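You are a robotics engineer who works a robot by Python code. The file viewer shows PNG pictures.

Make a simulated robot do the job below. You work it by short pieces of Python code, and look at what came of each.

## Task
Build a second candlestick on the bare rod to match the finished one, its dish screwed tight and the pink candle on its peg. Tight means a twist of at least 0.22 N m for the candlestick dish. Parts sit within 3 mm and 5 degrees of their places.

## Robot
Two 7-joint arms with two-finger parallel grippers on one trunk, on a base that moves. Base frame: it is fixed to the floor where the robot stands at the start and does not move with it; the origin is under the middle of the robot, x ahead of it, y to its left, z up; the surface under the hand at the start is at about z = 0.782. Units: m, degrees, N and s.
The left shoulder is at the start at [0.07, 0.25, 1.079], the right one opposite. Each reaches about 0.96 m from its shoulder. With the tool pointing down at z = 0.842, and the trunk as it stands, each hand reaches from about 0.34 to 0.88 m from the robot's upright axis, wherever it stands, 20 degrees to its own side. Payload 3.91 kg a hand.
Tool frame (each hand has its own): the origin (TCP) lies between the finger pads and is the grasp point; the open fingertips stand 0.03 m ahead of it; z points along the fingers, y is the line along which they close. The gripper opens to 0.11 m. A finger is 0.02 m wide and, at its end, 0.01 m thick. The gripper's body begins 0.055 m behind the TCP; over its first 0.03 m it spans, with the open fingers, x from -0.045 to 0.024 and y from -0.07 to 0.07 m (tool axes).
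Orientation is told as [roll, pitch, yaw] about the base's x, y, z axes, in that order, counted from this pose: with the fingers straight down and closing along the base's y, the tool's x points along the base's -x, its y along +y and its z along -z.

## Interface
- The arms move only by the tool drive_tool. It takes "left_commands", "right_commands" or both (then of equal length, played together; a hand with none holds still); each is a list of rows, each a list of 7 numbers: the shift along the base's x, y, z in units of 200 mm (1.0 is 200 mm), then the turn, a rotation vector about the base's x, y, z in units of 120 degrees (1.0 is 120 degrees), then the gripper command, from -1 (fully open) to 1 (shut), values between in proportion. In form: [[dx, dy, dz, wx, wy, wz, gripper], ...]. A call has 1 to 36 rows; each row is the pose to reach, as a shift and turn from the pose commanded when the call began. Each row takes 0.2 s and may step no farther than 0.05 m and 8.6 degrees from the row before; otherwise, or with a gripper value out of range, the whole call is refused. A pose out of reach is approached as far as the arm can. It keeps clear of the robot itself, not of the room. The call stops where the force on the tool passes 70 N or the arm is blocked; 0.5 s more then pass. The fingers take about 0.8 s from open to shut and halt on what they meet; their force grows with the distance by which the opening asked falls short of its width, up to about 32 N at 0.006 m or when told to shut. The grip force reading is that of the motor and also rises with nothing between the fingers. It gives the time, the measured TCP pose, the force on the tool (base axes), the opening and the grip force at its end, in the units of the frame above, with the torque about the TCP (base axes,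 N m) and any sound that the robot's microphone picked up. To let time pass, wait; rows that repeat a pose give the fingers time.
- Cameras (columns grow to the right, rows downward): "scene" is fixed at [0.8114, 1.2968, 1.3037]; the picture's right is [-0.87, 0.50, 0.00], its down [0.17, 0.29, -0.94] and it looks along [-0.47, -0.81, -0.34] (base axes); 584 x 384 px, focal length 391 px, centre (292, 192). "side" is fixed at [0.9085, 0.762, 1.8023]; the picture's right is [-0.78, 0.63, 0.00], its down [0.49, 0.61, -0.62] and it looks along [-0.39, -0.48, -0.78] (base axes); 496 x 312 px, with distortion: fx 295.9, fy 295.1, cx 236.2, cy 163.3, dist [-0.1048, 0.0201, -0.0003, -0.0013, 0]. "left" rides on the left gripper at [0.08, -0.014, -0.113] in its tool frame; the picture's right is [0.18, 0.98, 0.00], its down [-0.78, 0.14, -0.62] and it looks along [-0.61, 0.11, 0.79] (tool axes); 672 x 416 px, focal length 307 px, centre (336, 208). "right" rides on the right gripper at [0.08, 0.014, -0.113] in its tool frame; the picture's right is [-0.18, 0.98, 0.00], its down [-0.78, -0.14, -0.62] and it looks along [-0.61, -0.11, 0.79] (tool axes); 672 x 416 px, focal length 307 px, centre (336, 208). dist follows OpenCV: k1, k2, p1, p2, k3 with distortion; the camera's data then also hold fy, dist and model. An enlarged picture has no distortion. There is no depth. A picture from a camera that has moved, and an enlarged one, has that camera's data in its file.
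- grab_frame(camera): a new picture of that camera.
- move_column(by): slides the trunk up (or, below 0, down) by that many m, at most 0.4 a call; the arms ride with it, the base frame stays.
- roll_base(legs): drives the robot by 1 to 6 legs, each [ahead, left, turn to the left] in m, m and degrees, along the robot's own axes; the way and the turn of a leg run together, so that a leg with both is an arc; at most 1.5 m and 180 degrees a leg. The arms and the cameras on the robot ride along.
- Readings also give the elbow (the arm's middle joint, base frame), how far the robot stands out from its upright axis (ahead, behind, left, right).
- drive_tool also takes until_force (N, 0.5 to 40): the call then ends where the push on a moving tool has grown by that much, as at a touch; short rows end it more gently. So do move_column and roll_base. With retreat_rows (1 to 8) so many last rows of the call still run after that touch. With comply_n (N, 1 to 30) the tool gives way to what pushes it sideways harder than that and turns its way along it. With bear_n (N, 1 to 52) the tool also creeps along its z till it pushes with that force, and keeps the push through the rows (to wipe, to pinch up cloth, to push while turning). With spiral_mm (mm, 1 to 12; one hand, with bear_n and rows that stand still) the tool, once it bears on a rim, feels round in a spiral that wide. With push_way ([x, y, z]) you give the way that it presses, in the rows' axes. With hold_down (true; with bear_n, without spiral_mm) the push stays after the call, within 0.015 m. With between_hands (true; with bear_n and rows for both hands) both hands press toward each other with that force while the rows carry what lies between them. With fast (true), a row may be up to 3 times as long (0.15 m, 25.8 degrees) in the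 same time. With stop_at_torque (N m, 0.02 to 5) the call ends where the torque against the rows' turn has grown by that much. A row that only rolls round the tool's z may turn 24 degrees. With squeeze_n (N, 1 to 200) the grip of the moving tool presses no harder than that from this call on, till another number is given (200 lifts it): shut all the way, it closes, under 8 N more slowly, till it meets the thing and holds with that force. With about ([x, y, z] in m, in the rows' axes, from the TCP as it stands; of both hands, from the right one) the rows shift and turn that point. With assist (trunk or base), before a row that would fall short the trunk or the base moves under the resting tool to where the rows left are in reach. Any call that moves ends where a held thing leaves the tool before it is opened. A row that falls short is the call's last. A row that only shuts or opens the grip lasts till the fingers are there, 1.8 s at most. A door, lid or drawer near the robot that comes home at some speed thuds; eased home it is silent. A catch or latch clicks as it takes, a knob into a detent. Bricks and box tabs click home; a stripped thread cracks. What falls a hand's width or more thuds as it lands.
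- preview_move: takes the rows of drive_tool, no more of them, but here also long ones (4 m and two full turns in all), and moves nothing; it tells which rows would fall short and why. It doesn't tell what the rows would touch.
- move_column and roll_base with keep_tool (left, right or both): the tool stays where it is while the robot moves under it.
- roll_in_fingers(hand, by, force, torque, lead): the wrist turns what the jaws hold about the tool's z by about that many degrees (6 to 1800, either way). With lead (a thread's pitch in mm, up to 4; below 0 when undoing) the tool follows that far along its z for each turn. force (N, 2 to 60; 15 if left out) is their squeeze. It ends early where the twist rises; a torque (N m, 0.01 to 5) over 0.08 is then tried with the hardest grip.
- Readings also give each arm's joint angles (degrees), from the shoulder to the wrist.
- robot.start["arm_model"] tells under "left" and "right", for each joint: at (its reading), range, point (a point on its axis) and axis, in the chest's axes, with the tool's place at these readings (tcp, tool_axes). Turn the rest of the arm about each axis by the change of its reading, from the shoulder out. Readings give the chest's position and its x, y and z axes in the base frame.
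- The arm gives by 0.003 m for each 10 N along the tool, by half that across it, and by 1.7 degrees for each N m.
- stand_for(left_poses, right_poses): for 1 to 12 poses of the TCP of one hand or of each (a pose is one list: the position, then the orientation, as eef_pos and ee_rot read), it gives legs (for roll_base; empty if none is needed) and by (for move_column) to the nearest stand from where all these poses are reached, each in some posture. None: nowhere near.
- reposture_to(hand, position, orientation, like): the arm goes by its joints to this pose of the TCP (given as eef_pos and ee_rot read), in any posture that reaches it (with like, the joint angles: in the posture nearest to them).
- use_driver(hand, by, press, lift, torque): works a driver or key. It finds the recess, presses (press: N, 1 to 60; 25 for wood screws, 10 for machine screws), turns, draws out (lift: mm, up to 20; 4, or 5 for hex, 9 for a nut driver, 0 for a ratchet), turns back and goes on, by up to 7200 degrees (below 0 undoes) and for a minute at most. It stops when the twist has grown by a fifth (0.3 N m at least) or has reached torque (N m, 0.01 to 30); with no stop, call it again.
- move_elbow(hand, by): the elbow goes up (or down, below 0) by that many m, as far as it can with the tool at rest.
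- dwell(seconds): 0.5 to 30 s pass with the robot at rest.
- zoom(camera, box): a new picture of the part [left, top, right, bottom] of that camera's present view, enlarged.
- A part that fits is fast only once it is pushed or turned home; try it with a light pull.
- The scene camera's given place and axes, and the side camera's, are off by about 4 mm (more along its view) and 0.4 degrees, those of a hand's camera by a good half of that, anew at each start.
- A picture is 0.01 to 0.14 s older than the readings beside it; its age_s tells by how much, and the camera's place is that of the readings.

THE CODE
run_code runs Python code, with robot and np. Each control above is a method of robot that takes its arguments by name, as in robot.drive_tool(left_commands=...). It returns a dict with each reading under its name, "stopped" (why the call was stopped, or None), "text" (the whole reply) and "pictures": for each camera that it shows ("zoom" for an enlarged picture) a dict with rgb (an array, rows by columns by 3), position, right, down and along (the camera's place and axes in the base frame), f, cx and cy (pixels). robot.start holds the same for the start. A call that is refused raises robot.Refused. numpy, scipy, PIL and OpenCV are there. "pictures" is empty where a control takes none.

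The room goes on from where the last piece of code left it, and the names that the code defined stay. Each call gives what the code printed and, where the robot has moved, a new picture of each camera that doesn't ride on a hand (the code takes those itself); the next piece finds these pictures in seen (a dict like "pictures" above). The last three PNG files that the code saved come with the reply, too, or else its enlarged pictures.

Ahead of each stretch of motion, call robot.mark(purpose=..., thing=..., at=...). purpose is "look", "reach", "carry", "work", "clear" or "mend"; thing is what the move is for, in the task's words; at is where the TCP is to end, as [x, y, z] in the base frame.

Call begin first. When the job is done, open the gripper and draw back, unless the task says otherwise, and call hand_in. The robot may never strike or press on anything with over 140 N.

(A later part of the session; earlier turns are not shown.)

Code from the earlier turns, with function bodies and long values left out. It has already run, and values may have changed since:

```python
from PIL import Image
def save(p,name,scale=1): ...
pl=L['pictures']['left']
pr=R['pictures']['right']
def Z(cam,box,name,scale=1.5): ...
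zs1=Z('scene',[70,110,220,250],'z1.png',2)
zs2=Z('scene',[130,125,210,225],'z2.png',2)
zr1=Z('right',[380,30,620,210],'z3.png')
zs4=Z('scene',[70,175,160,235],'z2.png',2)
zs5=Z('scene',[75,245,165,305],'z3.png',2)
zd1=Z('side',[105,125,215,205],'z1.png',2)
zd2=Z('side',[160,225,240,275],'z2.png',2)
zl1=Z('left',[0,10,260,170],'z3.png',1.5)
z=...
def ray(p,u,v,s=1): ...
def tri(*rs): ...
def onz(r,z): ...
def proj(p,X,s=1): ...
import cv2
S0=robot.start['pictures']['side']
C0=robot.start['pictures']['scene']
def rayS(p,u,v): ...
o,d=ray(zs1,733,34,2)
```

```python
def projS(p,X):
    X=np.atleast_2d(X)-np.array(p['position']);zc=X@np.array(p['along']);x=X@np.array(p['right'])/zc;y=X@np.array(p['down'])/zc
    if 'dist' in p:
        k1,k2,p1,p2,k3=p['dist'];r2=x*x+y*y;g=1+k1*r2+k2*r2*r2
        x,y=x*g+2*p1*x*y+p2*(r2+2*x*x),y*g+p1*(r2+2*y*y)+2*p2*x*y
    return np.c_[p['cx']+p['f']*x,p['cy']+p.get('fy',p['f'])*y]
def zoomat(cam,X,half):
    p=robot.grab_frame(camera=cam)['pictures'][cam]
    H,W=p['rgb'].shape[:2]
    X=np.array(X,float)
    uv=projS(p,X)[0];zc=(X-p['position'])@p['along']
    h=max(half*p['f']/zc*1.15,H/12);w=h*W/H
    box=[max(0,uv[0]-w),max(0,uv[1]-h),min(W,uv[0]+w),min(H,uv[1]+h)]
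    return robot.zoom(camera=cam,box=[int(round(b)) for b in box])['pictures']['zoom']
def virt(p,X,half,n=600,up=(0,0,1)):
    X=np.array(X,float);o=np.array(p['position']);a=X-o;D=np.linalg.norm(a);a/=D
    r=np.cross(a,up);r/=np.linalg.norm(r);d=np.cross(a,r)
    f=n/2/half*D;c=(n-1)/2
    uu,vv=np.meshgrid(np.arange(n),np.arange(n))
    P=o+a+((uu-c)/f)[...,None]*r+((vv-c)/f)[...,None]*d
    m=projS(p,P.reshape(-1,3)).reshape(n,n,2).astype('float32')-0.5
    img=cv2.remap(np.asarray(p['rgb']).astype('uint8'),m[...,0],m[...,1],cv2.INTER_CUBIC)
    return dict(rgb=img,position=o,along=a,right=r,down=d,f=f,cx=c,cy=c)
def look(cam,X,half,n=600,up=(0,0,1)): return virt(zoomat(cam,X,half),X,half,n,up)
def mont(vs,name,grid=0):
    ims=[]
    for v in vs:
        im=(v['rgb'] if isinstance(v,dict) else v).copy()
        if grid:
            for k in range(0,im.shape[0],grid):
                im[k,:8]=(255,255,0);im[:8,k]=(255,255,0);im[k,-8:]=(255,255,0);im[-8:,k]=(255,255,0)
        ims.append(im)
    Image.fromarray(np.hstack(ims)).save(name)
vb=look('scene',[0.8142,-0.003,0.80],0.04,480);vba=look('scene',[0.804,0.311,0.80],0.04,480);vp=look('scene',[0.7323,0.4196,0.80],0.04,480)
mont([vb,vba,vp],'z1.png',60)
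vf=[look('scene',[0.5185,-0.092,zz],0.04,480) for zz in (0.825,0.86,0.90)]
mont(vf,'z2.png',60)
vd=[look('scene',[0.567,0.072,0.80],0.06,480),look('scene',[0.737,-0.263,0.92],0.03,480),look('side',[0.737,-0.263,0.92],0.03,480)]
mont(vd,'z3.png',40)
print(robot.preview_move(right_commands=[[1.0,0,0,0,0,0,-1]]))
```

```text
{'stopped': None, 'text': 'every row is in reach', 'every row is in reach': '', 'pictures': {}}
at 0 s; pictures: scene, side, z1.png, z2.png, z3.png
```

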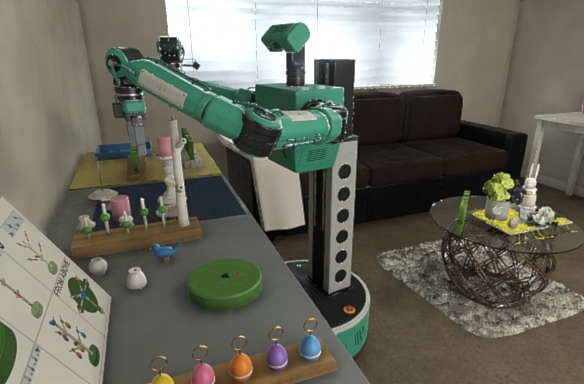

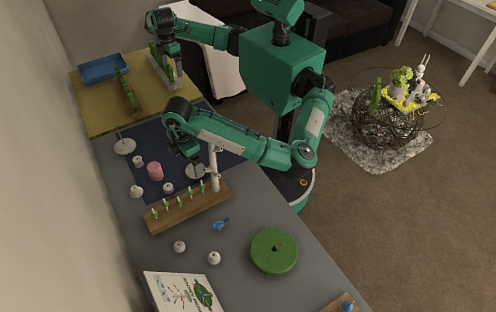

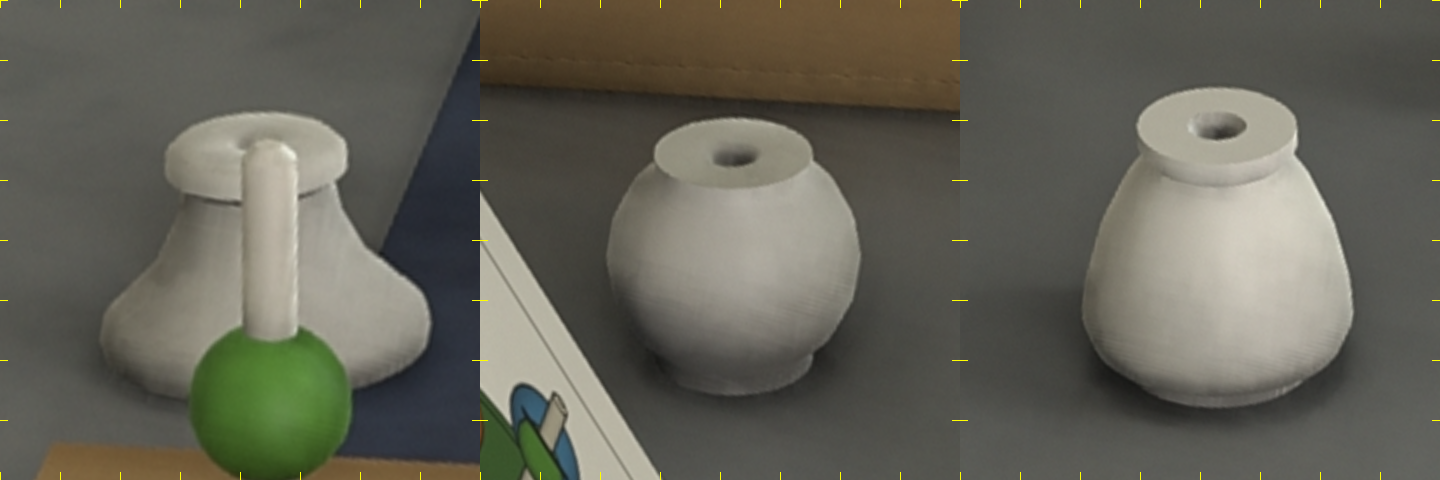

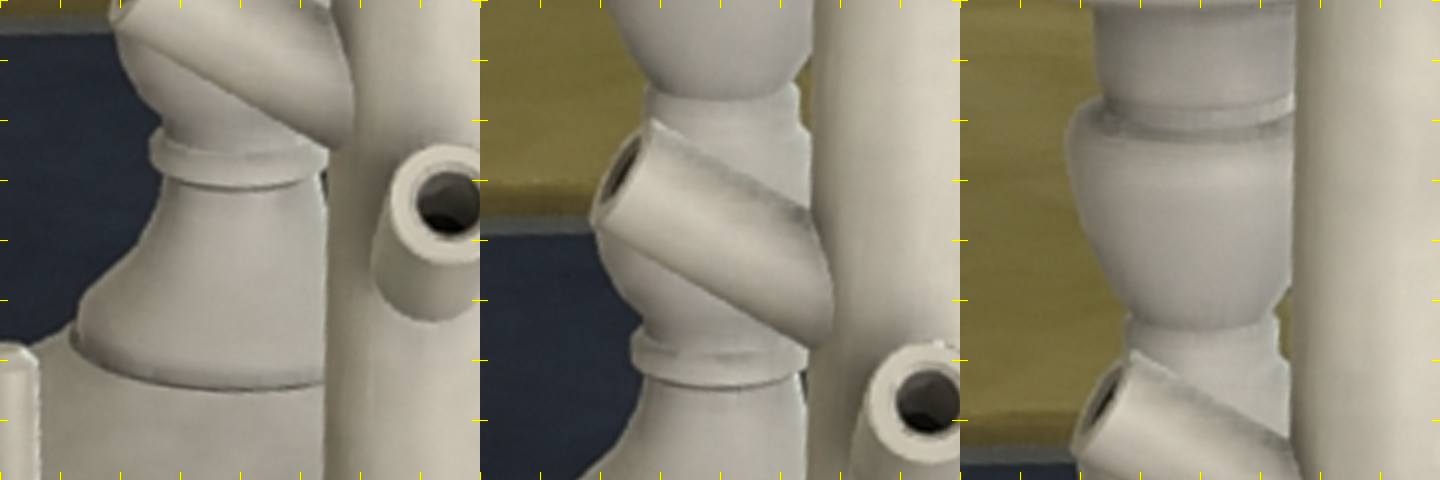

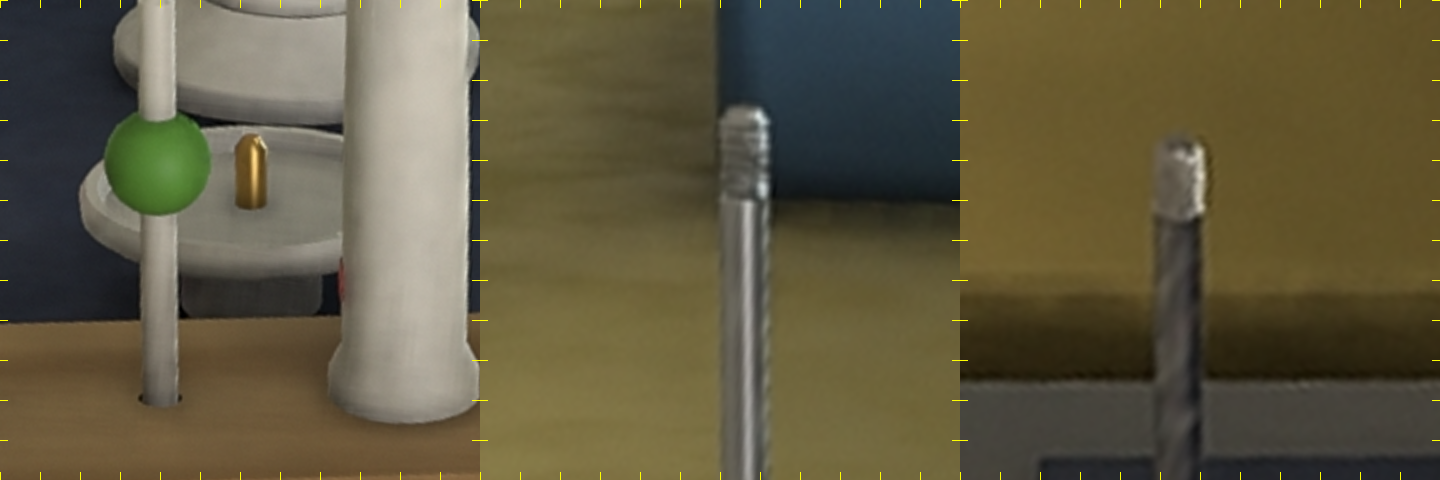

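```python
from scipy.spatial.transform import Rotation as Rot
from scipy.optimize import least_squares
v1=look('scene',[0.661,0.21,1.15],0.12,720);v2=look('scene',[0.661,0.21,1.10],0.06,720)
mont([v1,v2],'z1.png',60)
v3=look('side',[0.661,0.21,1.15],0.12,720);v4=look('side',[0.447,-0.224,1.2],0.12,720)
mont([v3,v4],'z2.png',60)
AM=robot.start['arm_model']
def fk(h,q,cp,cR=np.eye(3)):
    m=AM[h];R=np.eye(3);t=np.zeros(3);pts=[];axs=[]
    for i in range(7):
        p=np.array(m['point'][i]);a=np.array(m['axis'][i]);a=a/np.linalg.norm(a)
        pts.append(R@p+t);axs.append(R@a)
        Ri=Rot.from_rotvec(a*np.radians(q[i]-m['at'][i])).as_matrix()
        t=R@(p-Ri@p)+t;R=R@Ri
    P=cR@(R@np.array(m['tcp'])+t)+cp;T=cR@R@np.array(m['tool_axes']).T
    return P,T,np.array(pts)@cR.T+cp,np.array(axs)@cR.T
R0=np.diag([-1.,1,-1])
def Rrpy(r): return Rot.from_euler('xyz',r,degrees=True).as_matrix()@R0
def rpy(R): return Rot.from_matrix(R@R0.T).as_euler('xyz',degrees=True)
st=robot.start
for h in ('left','right'):
    P,T,pts,ax=fk(h,st[h+'_joint angles'],np.array(st['chest position']),np.array(st['chest axes']).T)
    print(P,rpy(T),pts[3])
```

```text
[0.6558013  0.21013438 1.08721661] [ 0.03823408 -0.2444819  -0.07206573] [0.41643219 0.44486751 1.11841452]
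[ 0.44165592 -0.22515369  1.12629002] [-0.05346581 -0.1645314   0.07490358] [ 0.33603281 -0.53957329  1.15117813]
at 0 s; pictures: z1.png, z2.png
```

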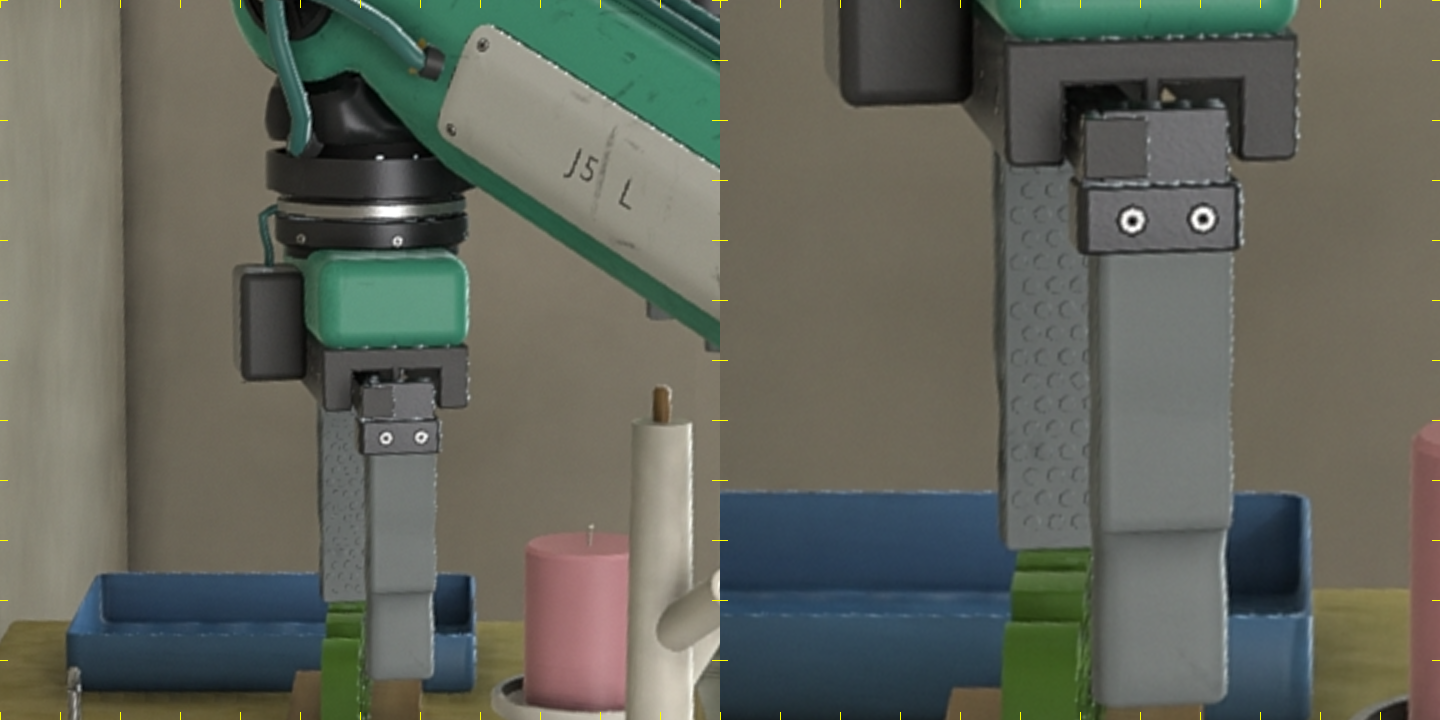

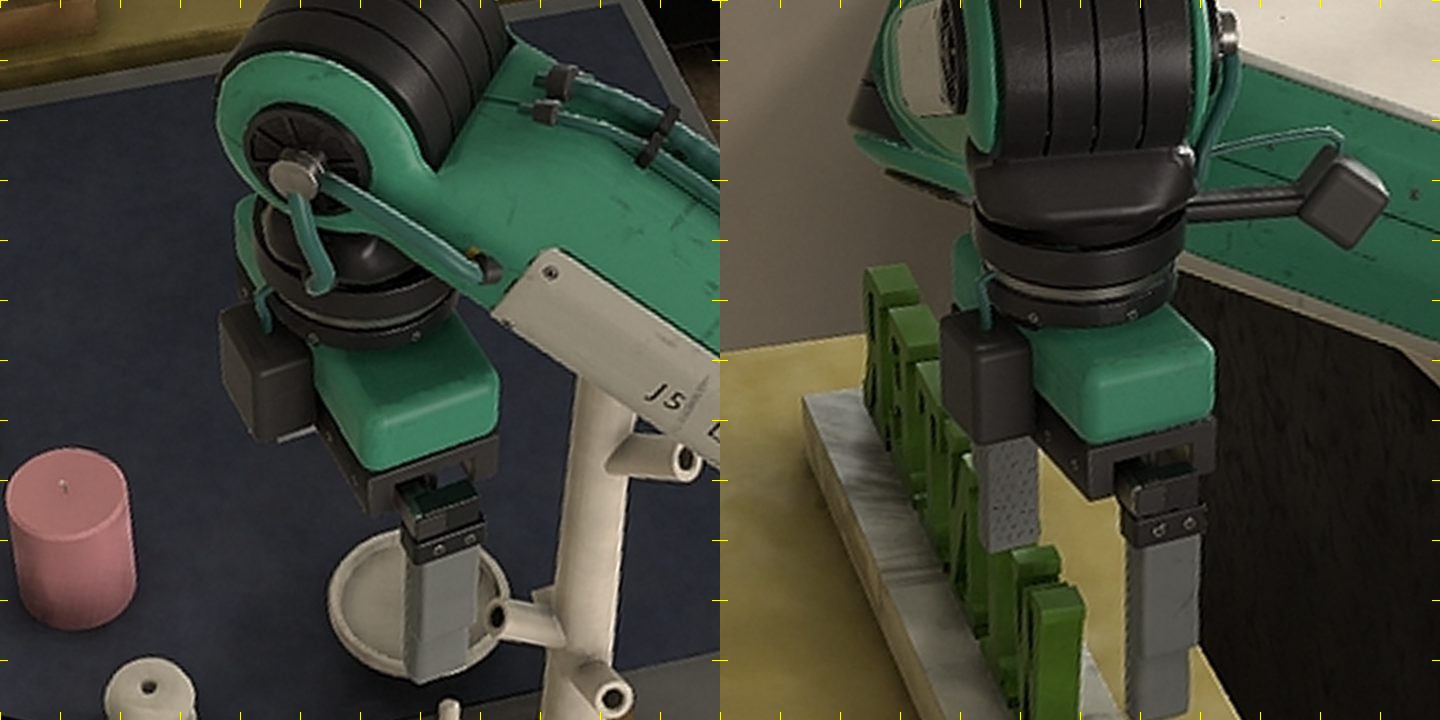

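```python
def Rat(a,t,top=True):
    a,t=np.radians([a,t]);z=np.array([np.sin(t)*np.cos(a),np.sin(t)*np.sin(a),-np.cos(t)])
    x=np.array([np.cos(t)*np.cos(a),np.cos(t)*np.sin(a),np.sin(t)])*(1 if top else -1)
    return np.c_[x,np.cross(z,x),z]
OB={'trunk':(0.557,0.203,0.017,1.14),'stubs':(0.557,0.203,0.05,1.09),'fcandle':(0.5185,-0.092,0.031,1.033),'fdish':(0.5185,-0.092,0.045,0.955),
 'candle':(0.706,-0.02,0.031,0.856),'spool':(0.7345,-0.1315,0.022,0.82),'ring':(0.706,0.074,0.022,0.82),'rod':(0.737,-0.263,0.003,0.938),'base':(0.737,-0.263,0.056,0.80)}
for i,(u1,v1_,u2,v2_) in enumerate([(668,478,820,430),(568,490,725,475),(470,558,640,555),(354,517,530,570)]):
    X,_=tri(ray(zs1,u1,v1_,2),ray(zd1,u2,v2_,2));OB['br%d'%i]=(X[0],X[1],0.013,X[2]);print(X,_)
print('bird',tri(ray(pl,650,128,1.5),ray(zs5,1040,40,2)))
print('card',tri(ray(pl,700,260,1.5),rayS(S0,209,276)),tri(ray(C0,2,197),rayS(S0,143,272)))
print('sign',tri(ray(pr,300,262,1.5),ray(zs1,527,222,2)), onz(ray(pr,355,213,1.5),0.81),onz(ray(pr,365,280,1.5),0.81))
TP=[(x,y,z,0.004) for x in(-0.02,0.02) for y in(-0.062,-0.03,0,0.03,0.062) for z in(-0.058,-0.1)]+[(-0.041,y,z,0.004) for y in(-0.02,0.02) for z in(-0.07,-0.1)]+[(0,0,z,0.035) for z in(-0.125,-0.15)]+[(0,0,-0.19,0.048)]
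def spheres(h,P,T,pts=None,w=0.07):
    s=list(TP)+[(0.088,0.015 if h=='right' else -0.015,-0.123,0.022),(0.055,0.01 if h=='right' else -0.01,-0.135,0.012)]
    s+=[(x,sg*(w/2+0.006),z,0.006) for sg in(-1,1) for x in (-0.005,0.005) for z in(0.025,0.012,0,-0.015,-0.03,-0.045)]
    s=np.array(s);S=np.c_[s[:,:3]@T.T+P,s[:,3]]
    if pts is not None:
        a=[np.r_[pts[5]+(pts[3]-pts[5])*k,0.045+0.02*k] for k in np.linspace(0,1,12)]+[np.r_[pts[3]+(pts[1]-pts[3])*k,0.062] for k in np.linspace(0,1,8)]
        S=np.vstack([S,a])
    return S
def clear(S,skip=()):
    out={}
    for k,(x,y,r,zt) in OB.items():
        if k in skip: continue
        dr=np.hypot(S[:,0]-x,S[:,1]-y)-r;dz=S[:,2]-zt
        d=np.where((dr>0)&(dz>0),np.hypot(dr,dz),np.maximum(dr,dz))-S[:,3];out[k]=d.min()
    out['wall']=((0.915+0.163*S[:,1]-S[:,0])*0.987-S[:,3]).min()
    return [(k,round(float(v),3)) for k,v in sorted(out.items(),key=lambda kv:kv[1])[:3]]
def ik(h,P,T,q0,cp,ez=None,reg=2e-5):
    lo,hi=np.array(AM[h]['range']).T;q0=np.clip(q0,lo+.01,hi-.01)
    def f(q):
        p,t,pts,_=fk(h,q,cp)
        r=np.r_[p-P,0.2*Rot.from_matrix(t@T.T).as_rotvec(),reg*(q-q0)]
        return r if ez is None else np.r_[r,0.03*(pts[3][2]-ez)]
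    s=least_squares(f,q0,bounds=(lo,hi),x_scale=30,max_nfev=60)
    return s.x,np.linalg.norm(s.fun[:6])
qR=np.array([80,20,-66,60,-65,70,75.]);qL=np.array([80,25,-67,60,89,-70,47.])
keys=[('right','bell',[0.814,-0.003,0.815],Rat(25,28)),('right','bell45',[0.814,-0.003,0.815],Rat(45,28)),('right','rodlow',[0.737,-0.263,0.84],Rat(10,28)),('right','dish',[0.567,0.072,0.81],Rat(90,0)),('right','candle',[0.706,-0.02,0.83],Rat(20,0)),('right','rodtop',[0.737,-0.263,0.95],Rat(0,0)),('left','ball',[0.804,0.311,0.80],Rat(0,20,False)),('left','pear',[0.732,0.42,0.80],Rat(0,0,False))]
for dz in (0.15,0.2,0.25):
    cp=np.array([0.005,0,1.0776+dz]);print('--',dz)
    for h,n,G,T in keys:
        P=np.array(G)-0.02*T[:,2]
        for ez in (cp[2]-0.1,cp[2]+0.05):
            q,e=ik(h,P,T,qR if h=='right' else qL,cp,ez);p,t,pts,_=fk(h,q,cp)
            print(n,round(e,3),q.round(0),pts[3].round(2),clear(spheres(h,p,t,pts),skip=('base',)))
```

```text
[0.6125 0.1949 0.9091] [0.001, 0.001]
[0.662  0.1878 0.9092] [0.0017, 0.0017]
[0.7118 0.1819 0.8798] [0.001, 0.001]
[0.7615 0.1756 0.9099] [0.0015, 0.0015]
bird (array([0.666 , 0.3286, 0.8207]), [0.0031, 0.0031])
card (array([0.7897, 0.4515, 0.7769]), [0.0105, 0.0105]) (array([0.9405, 0.4229, 1.0445]), [0.0017, 0.0017])
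sign (array([ 0.5629, -0.4304,  0.899 ]), [0.0191, 0.0191]) [ 0.5441 -0.3943  0.81  ] [ 0.623  -0.4136  0.81  ]
-- 0.15
bell 0.0 [  76.    5. -103.   47. -103.   44.   25.] [ 0.46 -0.27  1.13] [('candle', 0.015), ('fcandle', 0.018), ('ring', 0.059)]
bell 0.0 [  90.   -5. -147.   47.  -54.   25.   19.] [ 0.47 -0.21  1.21] [('candle', 0.015), ('fcandle', 0.036), ('ring', 0.059)]
bell45 0.0 [  75.    6. -101.   42.  -86.   43.  -10.] [ 0.46 -0.27  1.12] [('candle', 0.015), ('fcandle', 0.032), ('wall', 0.056)]
bell45 0.0 [  88.   -3. -145.   42.  -30.   29.  -25.] [ 0.47 -0.22  1.2 ] [('candle', 0.015), ('fcandle', 0.045), ('wall', 0.056)]
rodlow 0.0 [  71.   42.  -91.   83. -121.   52.   41.] [ 0.36 -0.5   1.13] [('rod', 0.012), ('spool', 0.064), ('wall', 0.096)]
rodlow 0.0 [  98.   32. -138.   83. -105.   28.   56.] [ 0.41 -0.45  1.27] [('rod', 0.012), ('spool', 0.064), ('wall', 0.096)]
dish 0.0 [  76.    5. -103.   77. -101.   74.  -15.] [ 0.46 -0.27  1.13] [('fcandle', -0.023), ('stubs', -0.022), ('trunk', 0.011)]
dish 0.0 [  96.   -6. -135.   77.  -69.   48.  -17.] [ 0.47 -0.19  1.26] [('stubs', -0.022), ('trunk', 0.011), ('fcandle', 0.031)]
candle 0.0 [ 76.   7. -95.  55. -98.  77.  29.] [ 0.46 -0.28  1.13] [('candle', 0.004), ('fcandle', 0.02), ('ring', 0.027)]
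candle 0.0 [  95.   -3. -141.   55.  -51.   54.   23.] [ 0.47 -0.22  1.25] [('candle', 0.004), ('ring', 0.027), ('spool', 0.046)]
rodtop 0.0 [  73.   31.  -69.   65. -108.   95.   31.] [ 0.41 -0.44  1.14] [('wall', 0.022), ('rod', 0.033), ('spool', 0.137)]
rodtop 0.0 [  98.   30. -117.   65.  -73.   72.   31.] [ 0.43 -0.43  1.27] [('wall', 0.022), ('rod', 0.033), ('spool', 0.137)]
ball 0.0 [ 73.  31. -95.  54.  76. -52.  30.] [0.41 0.44 1.12] [('br3', 0.056), ('stubs', 0.062), ('br2', 0.063)]
ball 0.0 [  92.   20. -147.   54.  122.  -31.   25.] [0.45 0.38 1.23] [('stubs', 0.043), ('br3', 0.056), ('br2', 0.063)]
pear 0.0 [ 71.  37. -90.  49.  86. -72.  13.] [0.38 0.48 1.12] [('stubs', 0.139), ('br2', 0.159), ('br1', 0.16)]
pear 0.0 [  92.   28. -147.   49.  135.  -53.    4.] [0.43 0.43 1.22] [('stubs', 0.12), ('trunk', 0.148), ('br2', 0.159)]
-- 0.2
bell 0.0 [  75.    1. -115.   39.  -90.   36.   21.] [ 0.46 -0.24  1.17] [('candle', 0.015), ('fcandle', 0.021), ('ring', 0.059)]
bell 0.0 [  83.   -6. -147.   39.  -52.   25.   14.] [ 0.46 -0.2   1.21] [('candle', 0.015), ('fcandle', 0.033), ('ring', 0.06)]
bell45 0.0 [  73.    1. -112.   33.  -71.   37.  -18.] [ 0.45 -0.24  1.16] [('candle', 0.015), ('fcandle', 0.029), ('wall', 0.056)]
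bell45 0.0 [  81.   -5. -147.   33.  -25.   29.  -31.] [ 0.46 -0.2   1.2 ] [('candle', 0.015), ('fcandle', 0.04), ('wall', 0.056)]
rodlow 0.0 [  72.   40. -100.   78. -121.   44.   44.] [ 0.37 -0.49  1.18] [('rod', 0.012), ('spool', 0.064), ('wall', 0.096)]
rodlow 0.0 [  96.   26. -147.   78. -106.   19.   64.] [ 0.44 -0.41  1.3 ] [('rod', 0.012), ('spool', 0.064), ('wall', 0.096)]
dish 0.0 [  76.    2. -111.   72.  -97.   65.  -16.] [ 0.46 -0.25  1.18] [('stubs', -0.022), ('fcandle', -0.005), ('trunk', 0.011)]
dish 0.0 [  95.  -13. -145.   72.  -59.   40.  -22.] [ 0.46 -0.15  1.3 ] [('stubs', -0.022), ('trunk', 0.011), ('br0', 0.033)]
candle 0.0 [  76.    4. -105.   49.  -91.   69.   27.] [ 0.46 -0.26  1.17] [('candle', 0.004), ('ring', 0.027), ('fcandle', 0.032)]
candle 0.0 [  90.   -6. -147.   49.  -45.   51.   19.] [ 0.47 -0.19  1.26] [('candle', 0.004), ('ring', 0.027), ('spool', 0.046)]
rodtop 0.0 [  73.   31.  -77.   63. -104.   87.   31.] [ 0.41 -0.44  1.18] [('wall', 0.022), ('rod', 0.033), ('spool', 0.137)]
rodtop 0.0 [  97.   26. -127.   63.  -67.   64.   29.] [ 0.43 -0.41  1.31] [('wall', 0.022), ('rod', 0.033), ('spool', 0.137)]
ball 0.0 [  73.   27. -106.   47.   85.  -44.   28.] [0.42 0.41 1.17] [('stubs', 0.054), ('br3', 0.056), ('br2', 0.063)]
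ball 0.0 [  86.   18. -147.   47.  125.  -29.   21.] [0.45 0.36 1.23] [('stubs', 0.037), ('br3', 0.056), ('br2', 0.063)]
pear 0.0 [  72.   33. -101.   42.   96.  -65.    9.] [0.4  0.45 1.17] [('stubs', 0.129), ('br2', 0.159), ('br1', 0.16)]
pear 0.0 [  85.   25. -147.   42.  139.  -51.    1.] [0.43 0.41 1.23] [('stubs', 0.112), ('trunk', 0.137), ('br2', 0.159)]
-- 0.25
bell 0.0 [  71.   -6. -128.   26.  -70.   30.   10.] [ 0.44 -0.19  1.19] [('candle', 0.015), ('fcandle', 0.018), ('ring', 0.059)]
bell 0.0 [  74.   -9. -147.   26.  -47.   26.    5.] [ 0.44 -0.18  1.21] [('candle', 0.015), ('fcandle', 0.024), ('ring', 0.06)]
bell45 0.0 [  66.   -7. -108.   13.  -64.   39.  -34.] [ 0.43 -0.18  1.16] [('fcandle', 0.01), ('candle', 0.015), ('wall', 0.056)]
bell45 0.001 [  70.   -9. -142.   15.  -27.   35.  -38.] [ 0.43 -0.18  1.18] [('candle', 0.015), ('fcandle', 0.018), ('wall', 0.057)]
rodlow 0.0 [  73.   36. -110.   72. -120.   36.   47.] [ 0.39 -0.47  1.22] [('rod', 0.012), ('spool', 0.064), ('wall', 0.096)]
rodlow 0.0 [  90.   24. -147.   72. -110.   17.   67.] [ 0.44 -0.4   1.31] [('rod', 0.012), ('spool', 0.064), ('wall', 0.096)]
dish 0.0 [  76.   -2. -121.   66.  -92.   57.  -17.] [ 0.46 -0.22  1.22] [('stubs', -0.022), ('trunk', 0.011), ('fcandle', 0.014)]
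dish 0.0 [  88.  -14. -147.   66.  -60.   39.  -23.] [ 0.46 -0.14  1.3 ] [('stubs', -0.022), ('trunk', 0.011), ('br0', 0.033)]
candle 0.0 [  75.   -1. -117.   41.  -79.   61.   23.] [ 0.45 -0.23  1.22] [('candle', 0.004), ('ring', 0.027), ('fcandle', 0.044)]
candle 0.0 [  83.   -8. -147.   42.  -46.   51.   17.] [ 0.46 -0.18  1.26] [('candle', 0.004), ('ring', 0.027), ('spool', 0.046)]
rodtop 0.0 [  74.   30.  -86.   60. -100.   80.   31.] [ 0.41 -0.43  1.23] [('wall', 0.022), ('rod', 0.033), ('spool', 0.137)]
rodtop 0.0 [  96.   22. -137.   60.  -58.   56.   26.] [ 0.45 -0.38  1.36] [('wall', 0.022), ('rod', 0.033), ('spool', 0.137)]
ball 0.0 [  72.   21. -120.   37.  101.  -36.   22.] [0.43 0.37 1.2 ] [('stubs', 0.038), ('br3', 0.056), ('br2', 0.063)]
ball 0.0 [  78.   15. -147.   38.  132.  -28.   14.] [0.45 0.34 1.23] [('stubs', 0.028), ('trunk', 0.054), ('br3', 0.056)]
pear 0.0 [  70.   27. -114.   31.  110.  -58.    2.] [0.41 0.41 1.2 ] [('stubs', 0.109), ('trunk', 0.14), ('br2', 0.159)]
pear 0.0 [  77.   22. -147.   31.  144.  -52.   -4.] [0.43 0.39 1.23] [('stubs', 0.098), ('trunk', 0.122), ('br2', 0.159)]
at 0 s; pictures: none, as the robot has not moved
```

```python
from scipy.interpolate import PchipInterpolator, CubicSpline
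from scipy.spatial.transform import Slerp
ST=dict(robot.start)
def upd(r,show=True):
    for k,v in r.items():
        if k not in('pictures',): ST[k]=v
    if show: print(r['text'])
    return r
def pose(h): return np.array(ST[h+'_eef_pos'],float),Rrpy(ST[h+'_ee_rot'])
def gcmd(w): return float(np.clip(1-2*w/0.11,-1,1))
GR={'left':-1.0,'right':-1.0}
def brief(r,hs=('left','right')):
    print('t',r['time'],'stopped:',r['stopped'])
    for h in hs: print(h,r[h+'_eef_pos'],r[h+'_ee_rot'],'F',r[h+'_force'],'T',r[h+'_wrist_torque'],'w',r[h+'_grip_width'],r[h+'_grasp_force'],'q',r[h+'_joint angles'],'elb',r[h+'_elbow'])
    known=('time','left_','right_','trunk travel','robot x','stands out','chest')
    for l in r['text'].split('\n'):
        if not l.startswith(known): print('  >>',l)
robot.mark(purpose='reach',thing='bell-shaped bead',at=[0.81,-0.008,0.835])
r=upd(robot.move_column(by=0.18,keep_tool='both'))
```

```text
time: 3.2
left_eef_pos: [0.6609, 0.2113, 1.0835]
left_ee_rot: [0.1, 0.2, 0.0]
left_force: [-0.2, -0.4, -0.3]
left_wrist_torque: [-0.02, 0.0, -0.02]
left_grip_width: 0.1099
left_grasp_force: 0.0
left_joint angles: [80.7, 36.1, -72.8, 86.5, 81.5, -101.1, 48.5]
left_elbow: [0.4016, 0.4708, 1.2099]
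right_eef_pos: [0.4488, -0.2247, 1.1229]
right_ee_rot: [0.0, 0.1, 0.0]
right_force: [0.6, 0.1, -0.3]
right_wrist_torque: [-0.01, 0.06, 0.0]
right_grip_width: 0.1103
right_grasp_force: 0.0
right_joint angles: [86.7, 54.9, -75.7, 127.3, -84.6, 100.3, -107.3]
right_elbow: [0.317, -0.566, 1.2471]
trunk travel left (down, up): [-0.694, 0.246]
robot x, y, heading: [0.0002, -0.0022, 0.1]
stands out: [0.717, 0.29, 0.553, 0.641]
chest position: [0.0046, 0.0001, 1.2572]
chest axes: [[1.0, 0.0, -0.0039], [0.0, 1.0, 0.0003], [0.0039, -0.0003, 1.0]]
at 3 s; pictures: scene, side
```

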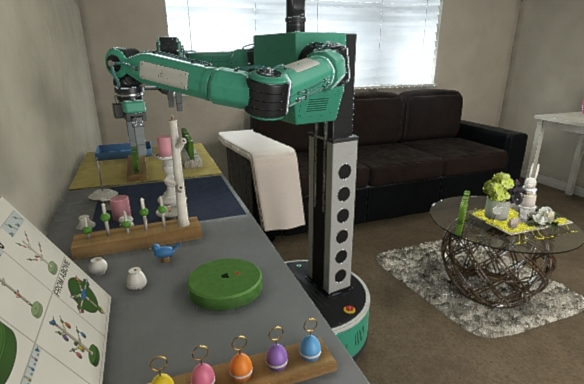

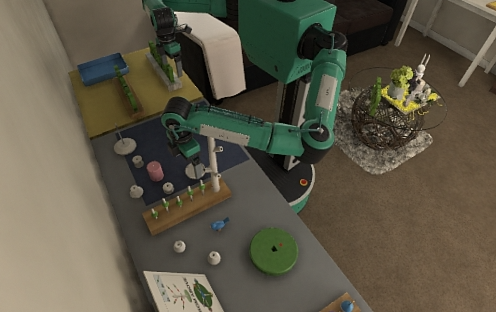

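```python
def mkpath(P0,T0,wps,n=None,vmax=0.04,wmax=8.0,ease=0.2):
    Ps=np.array([P0]+[w[0] for w in wps],float);Ts=[T0]
    for w in wps: Ts.append(Ts[-1] if w[1] is None else w[1])
    Rs=Rot.from_matrix(Ts)
    d=[max(np.linalg.norm(Ps[i+1]-Ps[i])/vmax,np.degrees((Rs[i+1]*Rs[i].inv()).magnitude())/wmax,1e-3) for i in range(len(wps))]
    s=np.r_[0,np.cumsum(d)];sp=PchipInterpolator(s,Ps);sl=Slerp(s,Rs)
    m=n or max(2,int(np.ceil(s[-1])))
    while True:
        k=(np.arange(m)+0.5)/m;v=np.minimum(1,0.3+0.7*np.minimum(k,1-k)/ease);u=np.clip(np.cumsum(v)/v.sum()*s[-1],0,s[-1])
        P=sp(u);Rr=sl(u);PP=np.vstack([P0,P]);RR=Rot.concatenate([Rs[0],Rr])
        if n or (np.linalg.norm(np.diff(PP,axis=0),axis=1).max()<=min(0.049,vmax*1.2) and np.degrees((RR[1:]*RR[:-1].inv()).magnitude()).max()<=8.4): break
        m+=1
    return P,Rr
def torows(h,P,Rr,g=None,gfrac=(0,0.7)):
    P0,T0=pose(h);n=len(P);g0=GR[h];g=g0 if g is None else g
    rv=(Rr*Rot.from_matrix(T0).inv()).as_rotvec()
    for i in range(1,n):
        a=np.linalg.norm(rv[i])
        if a>1e-6:
            alt=rv[i]*(1-2*np.pi/a)
            if np.linalg.norm(alt-rv[i-1])<np.linalg.norm(rv[i]-rv[i-1]): rv[i]=alt
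    k=np.clip(((np.arange(n)+1)/n-gfrac[0])/(gfrac[1]-gfrac[0]),0,1)
    return np.c_[(P-P0)/0.2,np.degrees(rv)/120,g0+(g-g0)*k].tolist()
def stepik(h,q,P,T,cp):
    lo,hi=np.array(AM[h]['range']).T;q=np.array(q,float)
    for it in range(12):
        p,t,pts,ax=fk(h,q,cp)
        e=np.r_[P-p,0.3*Rot.from_matrix(T@t.T).as_rotvec()]
        if np.linalg.norm(e)<2e-4: break
        J=np.vstack([np.cross(ax,p-pts).T,0.3*ax.T])
        for _ in range(3):
            dq=np.degrees(J.T@np.linalg.solve(J@J.T+1e-4*np.eye(6),e))
            bad=((q+dq>hi)&(q>=hi-1e-6))|((q+dq<lo)&(q<=lo+1e-6))
            if not bad.any(): break
            J[:,bad]=0
        q=np.clip(q+dq,lo,hi)
    return q,np.linalg.norm(e),pts
def sim(h,P,Rr,q=None,w=0.07,skip=(),every=3,quiet=False):
    cp=np.array(ST['chest position'])+[0.004,0,-0.004];q=ST[h+'_joint angles'] if q is None else q;out=[]
    for i,(p,T) in enumerate(zip(P,Rr.as_matrix())):
        q,e,pts=stepik(h,q,p,T,cp);S=spheres(h,p,T,pts,w);c=clear(S,skip);out.append((q,e,S,c))
        if not quiet and (i%every==0 or i==len(P)-1): print(i,p.round(3),round(e,3),q.round(0),pts[3].round(2),c)
    return out
def run(paths,**kw):
    # paths: {hand:(P,Rr,g[,gfrac])}
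    cmd={h+'_commands':torows(h,*a) for h,a in paths.items()}
    r=upd(robot.drive_tool(**cmd,**kw),False)
    for h in paths: GR[h]=cmd[h+'_commands'][-1][6]
    brief(r,tuple(paths));return r
TB=Rat(30,28)
pre=np.array([0.813,-0.003,0.815+0.075])-0.022*TB[:,2]
P0,T0=pose('right')
mid=Slerp([0,1],Rot.from_matrix([T0,TB]))(0.7).as_matrix()
pa=mkpath(P0,T0,[([0.72,-0.10,1.07],mid),(pre,TB)])
o=sim('right',*pa)
print(robot.preview_move(right_commands=torows('right',*pa,gcmd(0.06)))['text'])
```

```text
0 [ 0.459 -0.223  1.123] 0.0 [  86.   54.  -76.  125.  -84.  100. -106.] [ 0.32 -0.56  1.24] [('fcandle', 0.092), ('fdish', 0.149), ('rod', 0.31)]
3 [ 0.511 -0.209  1.121] 0.0 [ 86.  51. -76. 116. -85.  96. -94.] [ 0.34 -0.55  1.24] [('fcandle', 0.074), ('fdish', 0.141), ('rod', 0.27)]
6 [ 0.58  -0.183  1.112] 0.0 [ 84.  45. -76. 104. -87.  91. -76.] [ 0.37 -0.52  1.23] [('fcandle', 0.089), ('fdish', 0.139), ('rod', 0.219)]
9 [ 0.643 -0.151  1.098] 0.0 [ 83.  39. -76.  94. -90.  84. -56.] [ 0.39 -0.49  1.22] [('fcandle', 0.077), ('fdish', 0.122), ('wall', 0.18)]
12 [ 0.7   -0.114  1.079] 0.0 [ 81.  32. -76.  85. -96.  77. -34.] [ 0.42 -0.45  1.21] [('fcandle', 0.111), ('fdish', 0.131), ('wall', 0.135)]
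15 [ 0.752 -0.072  1.035] 0.0 [  78.   24.  -78.   75. -104.   69.  -11.] [ 0.44 -0.4   1.18] [('wall', 0.097), ('fcandle', 0.126), ('candle', 0.143)]
18 [ 0.791 -0.026  0.945] 0.0 [  72.   14.  -80.   62. -114.   60.   10.] [ 0.45 -0.33  1.14] [('candle', 0.07), ('wall', 0.071), ('fcandle', 0.078)]
20 [ 0.804 -0.008  0.909] 0.0 [  70.    9.  -80.   54. -117.   57.   17.] [ 0.45 -0.3   1.12] [('fcandle', 0.048), ('wall', 0.061), ('candle', 0.067)]
every row is in reach
at 3 s; pictures: scene, side
```

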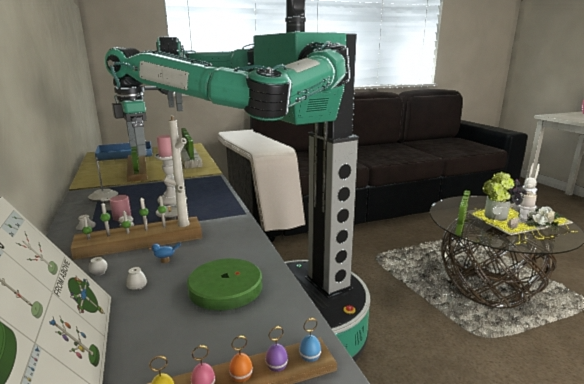

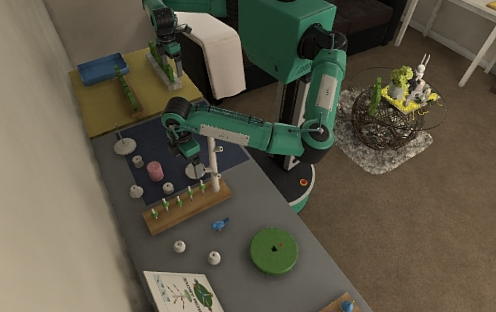

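```python
cp=np.array(ST['chest position'])+[0.004,0,-0.004]
fin=np.array([0.813,-0.003,0.815])-0.022*TB[:,2]
pb=mkpath(P0,T0,[([0.72,-0.10,1.07],mid),(pre,TB),(fin,TB)])
for ez in (1.35,1.40,1.45):
    q,e=ik('right',P0,T0,np.array(ST['right_joint angles']),cp,ez);print(ez,q.round(0),e,fk('right',q,cp)[2][3])
    o=sim('right',*pb,q=q,every=50)
    print(clear(o[-1][2],skip=('candle',)))
```

```text
1.35 [ 112.   55. -105.  127.  -78.   85. -110.] 5.361519290555698e-06 [ 0.30506577 -0.56479764  1.34195614]
0 [ 0.458 -0.223  1.123] 0.0 [ 112.   54. -105.  125.  -78.   84. -108.] [ 0.31 -0.56  1.34] [('fcandle', 0.092), ('fdish', 0.149), ('rod', 0.31)]
22 [ 0.804 -0.008  0.834] 0.0 [  79.    4. -116.   45.  -88.   36.   17.] [ 0.47 -0.26  1.17] [('candle', 0.017), ('fcandle', 0.031), ('wall', 0.061)]
[('fcandle', 0.031), ('wall', 0.061), ('ring', 0.062)]
1.4 [ 123.   52. -119.  127.  -75.   77. -112.] 8.693780968189513e-06 [ 0.29692898 -0.55378548  1.38905706]
0 [ 0.458 -0.223  1.123] 0.0 [ 123.   51. -119.  125.  -74.   77. -110.] [ 0.3  -0.55  1.39] [('fcandle', 0.092), ('fdish', 0.149), ('rod', 0.31)]
22 [ 0.804 -0.008  0.834] 0.0 [  84.   -0. -134.   45.  -68.   29.   15.] [ 0.47 -0.23  1.2 ] [('candle', 0.017), ('fcandle', 0.038), ('wall', 0.061)]
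[('fcandle', 0.038), ('wall', 0.061), ('ring', 0.062)]
1.45 [ 133.   48. -131.  127.  -70.   69. -114.] 1.1682848401783464e-05 [ 0.28813443 -0.53450689  1.43683863]
0 [ 0.458 -0.223  1.123] 0.0 [ 132.   47. -131.  125.  -70.   69. -113.] [ 0.29 -0.53  1.44] [('fcandle', 0.092), ('fdish', 0.149), ('rod', 0.31)]
22 [ 0.804 -0.008  0.834] 0.0 [  87.   -4. -147.   45.  -50.   24.    8.] [ 0.47 -0.21  1.22] [('candle', 0.017), ('fcandle', 0.041), ('wall', 0.061)]
[('fcandle', 0.041), ('wall', 0.061), ('ring', 0.062)]
at 3 s; pictures: none, as the robot has not moved
```

```python
robot.mark(purpose='reach',thing='bell-shaped bead',at=[0.804,-0.008,0.834])
r=upd(robot.move_elbow(hand='right',by=0.13),False);brief(r,['right'])
P0,T0=pose('right')
mid=Slerp([0,1],Rot.from_matrix([T0,TB]))(0.8).as_matrix()
pa=mkpath(P0,T0,[([0.72,-0.10,1.07],mid)])
o=sim('right',*pa,every=100)
r=run({'right':(*pa,gcmd(0.06))})
pr1=robot.grab_frame(camera='right')['pictures']['right'];save(pr1,'r1.png',2)
```

```text
t 5.0 stopped: None
right [0.4491, -0.2251, 1.1233] [0.0, 0.1, 0.0] F [0.4, 0.2, 1.0] T [0.02, 0.02, -0.02] w 0.1103 0.1 q [120.3, 53.0, -115.0, 127.3, -75.8, 79.4, -110.9] elb [0.297, -0.5598, 1.3791]
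0 [ 0.457 -0.222  1.122] 0.0 [ 120.   52. -115.  126.  -75.   79. -109.] [ 0.3  -0.56  1.38] [('fcandle', 0.091), ('fdish', 0.148), ('rod', 0.311)]
16 [ 0.72 -0.1   1.07] 0.0 [ 108.   27. -120.   85.  -74.   46.   -9.] [ 0.42 -0.42  1.36] [('fcandle', 0.114), ('wall', 0.123), ('fdish', 0.148)]
t 9.6 stopped: None
right [0.7173, -0.1001, 1.0713] [7.0, 23.9, -117.8] F [0.0, -0.7, -0.2] T [-0.02, -0.03, -0.01] w 0.0595 0.1 q [108.0, 27.4, -119.5, 85.6, -74.8, 46.3, -8.2] elb [0.4192, -0.4222, 1.3591]
  >> right joints allow a turn about the tool's z of: [200.0, -160.0]
at 10 s; pictures: scene, side, r1.png
```

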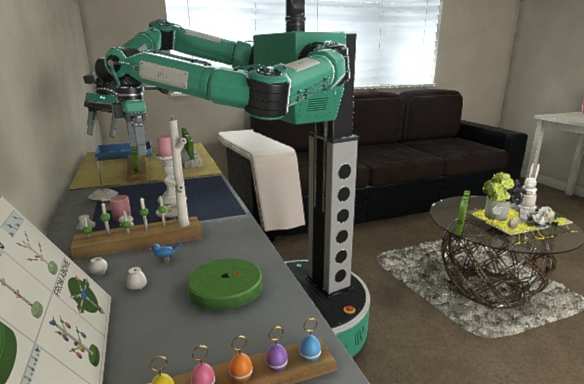

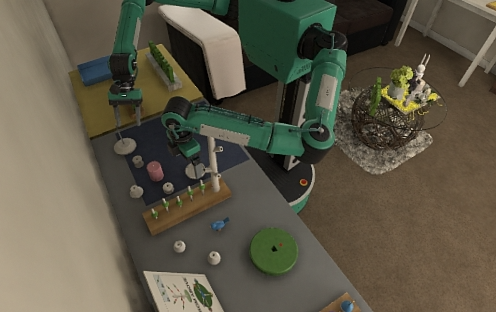

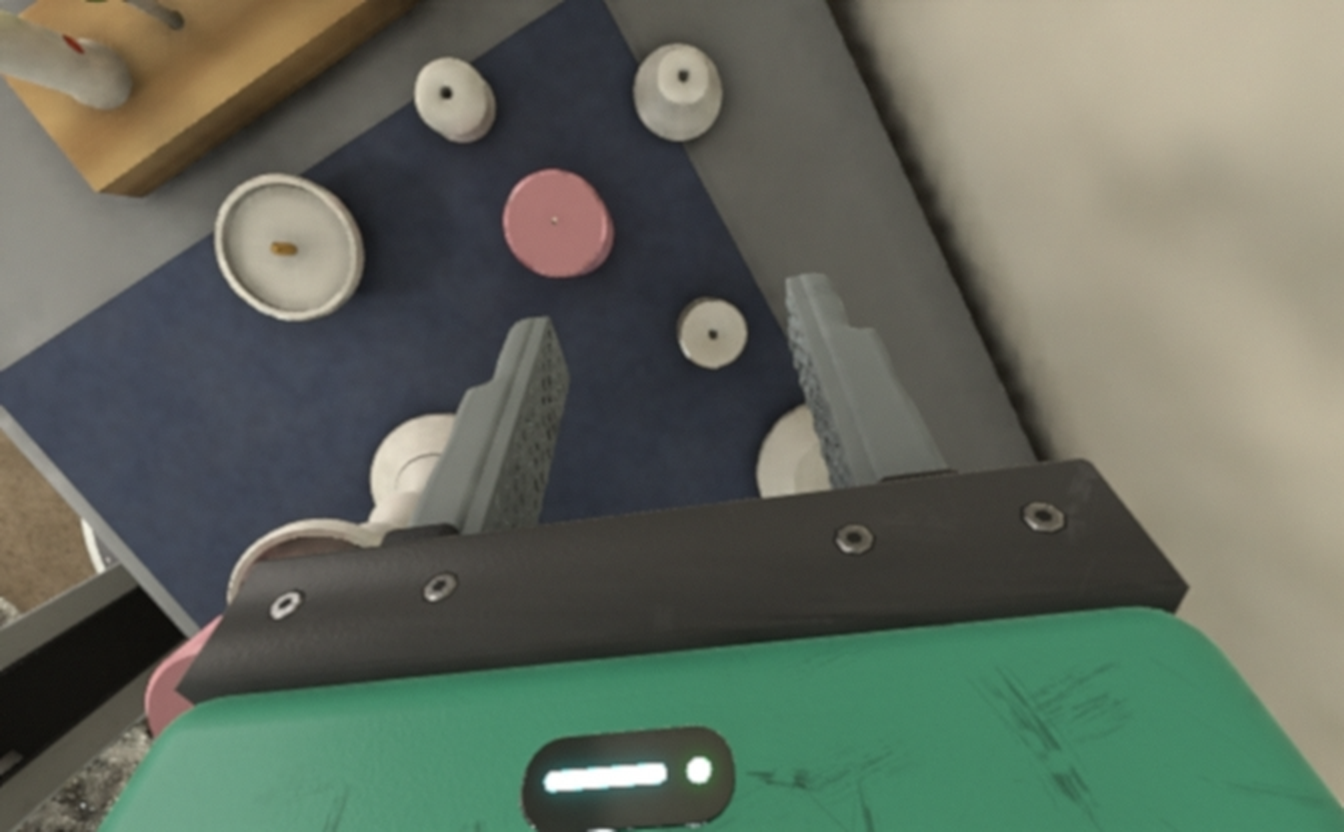

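```python
def ortho(p,X,half,n=400,ax=None):
    X=np.array(X,float);c=(n-1)/2;uu,vv=np.meshgrid(np.arange(n),np.arange(n));s=2*half/n
    ex,ey=(np.array([1.,0,0]),np.array([0,1.,0])) if ax is None else ax
    P=X+((uu-c)*s)[...,None]*ex-((vv-c)*s)[...,None]*ey
    m=projS(p,P.reshape(-1,3)).reshape(n,n,2).astype('float32')-0.5
    return cv2.remap(np.asarray(p['rgb']).astype('uint8'),m[...,0],m[...,1],cv2.INTER_CUBIC)
def cross(im,half=None,rs=()):
    im=im.copy();n=im.shape[0];c=n//2
    im[c,::6]=(255,0,0);im[::6,c]=(255,0,0)
    for r_ in rs:
        for a in np.linspace(0,2*np.pi,60,endpoint=False):
            u,v=int(round(c-.5+r_/half*c*np.cos(a))),int(round(c-.5+r_/half*c*np.sin(a)))
            if 0<=u<n and 0<=v<n: im[v,u]=(0,255,0)
    return im
X0={'bell':[0.8135,-0.003,0.817],'ring':[0.7057,0.0737,0.818],'spool':[0.7345,-0.1315,0.818],'candle':[0.7059,-0.0202,0.853],'dish':[0.5675,0.072,0.815]}
ZA={k:zoomat('right',X,0.05 if k=='dish' else 0.035) for k,X in X0.items()}
P0,T0=pose('right')
pa=mkpath(P0,T0,[(pre,TB)],vmax=0.035)
o=sim('right',*pa,every=100)
r=run({'right':(*pa,gcmd(0.06))})
pr2=robot.grab_frame(camera='right')['pictures']['right'];save(pr2,'r2.png',2)
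ZB={'bell':zoomat('right',X0['bell'],0.035)}
mont([cross(ortho(p,X0['bell'],0.03),0.03,[0.015]) for p in (ZA['bell'],ZB['bell'],zl1,zd1)],'z1.png')
mont([cross(ortho(ZA[k],X0[k],0.05),0.05,[rr]) for k,rr in (('ring',0.021),('spool',0.021),('candle',0.028),('dish',0.043))],'z2.png')
```

```text
0 [ 0.727 -0.09   1.053] 0.0 [ 106.   25. -121.   83.  -76.   44.   -4.] [ 0.43 -0.4   1.35] [('fcandle', 0.111), ('wall', 0.119), ('fdish', 0.148)]
5 [ 0.804 -0.008  0.909] 0.0 [  90.    5. -125.   55.  -79.   35.   22.] [ 0.48 -0.27  1.24] [('wall', 0.061), ('candle', 0.067), ('fcandle', 0.087)]
t 12.0 stopped: None
right [0.8036, -0.0075, 0.9099] [0.2, 28.0, -149.9] F [0.0, -0.2, 0.1] T [-0.02, -0.03, -0.01] w 0.0595 0.1 q [90.1, 5.0, -125.4, 54.6, -79.4, 35.0, 21.9] elb [0.4705, -0.2683, 1.2475]
  >> right joints allow a turn about the tool's z of: [160.0, -190.0]
at 12 s; pictures: scene, side, r2.png, z1.png, z2.png
```

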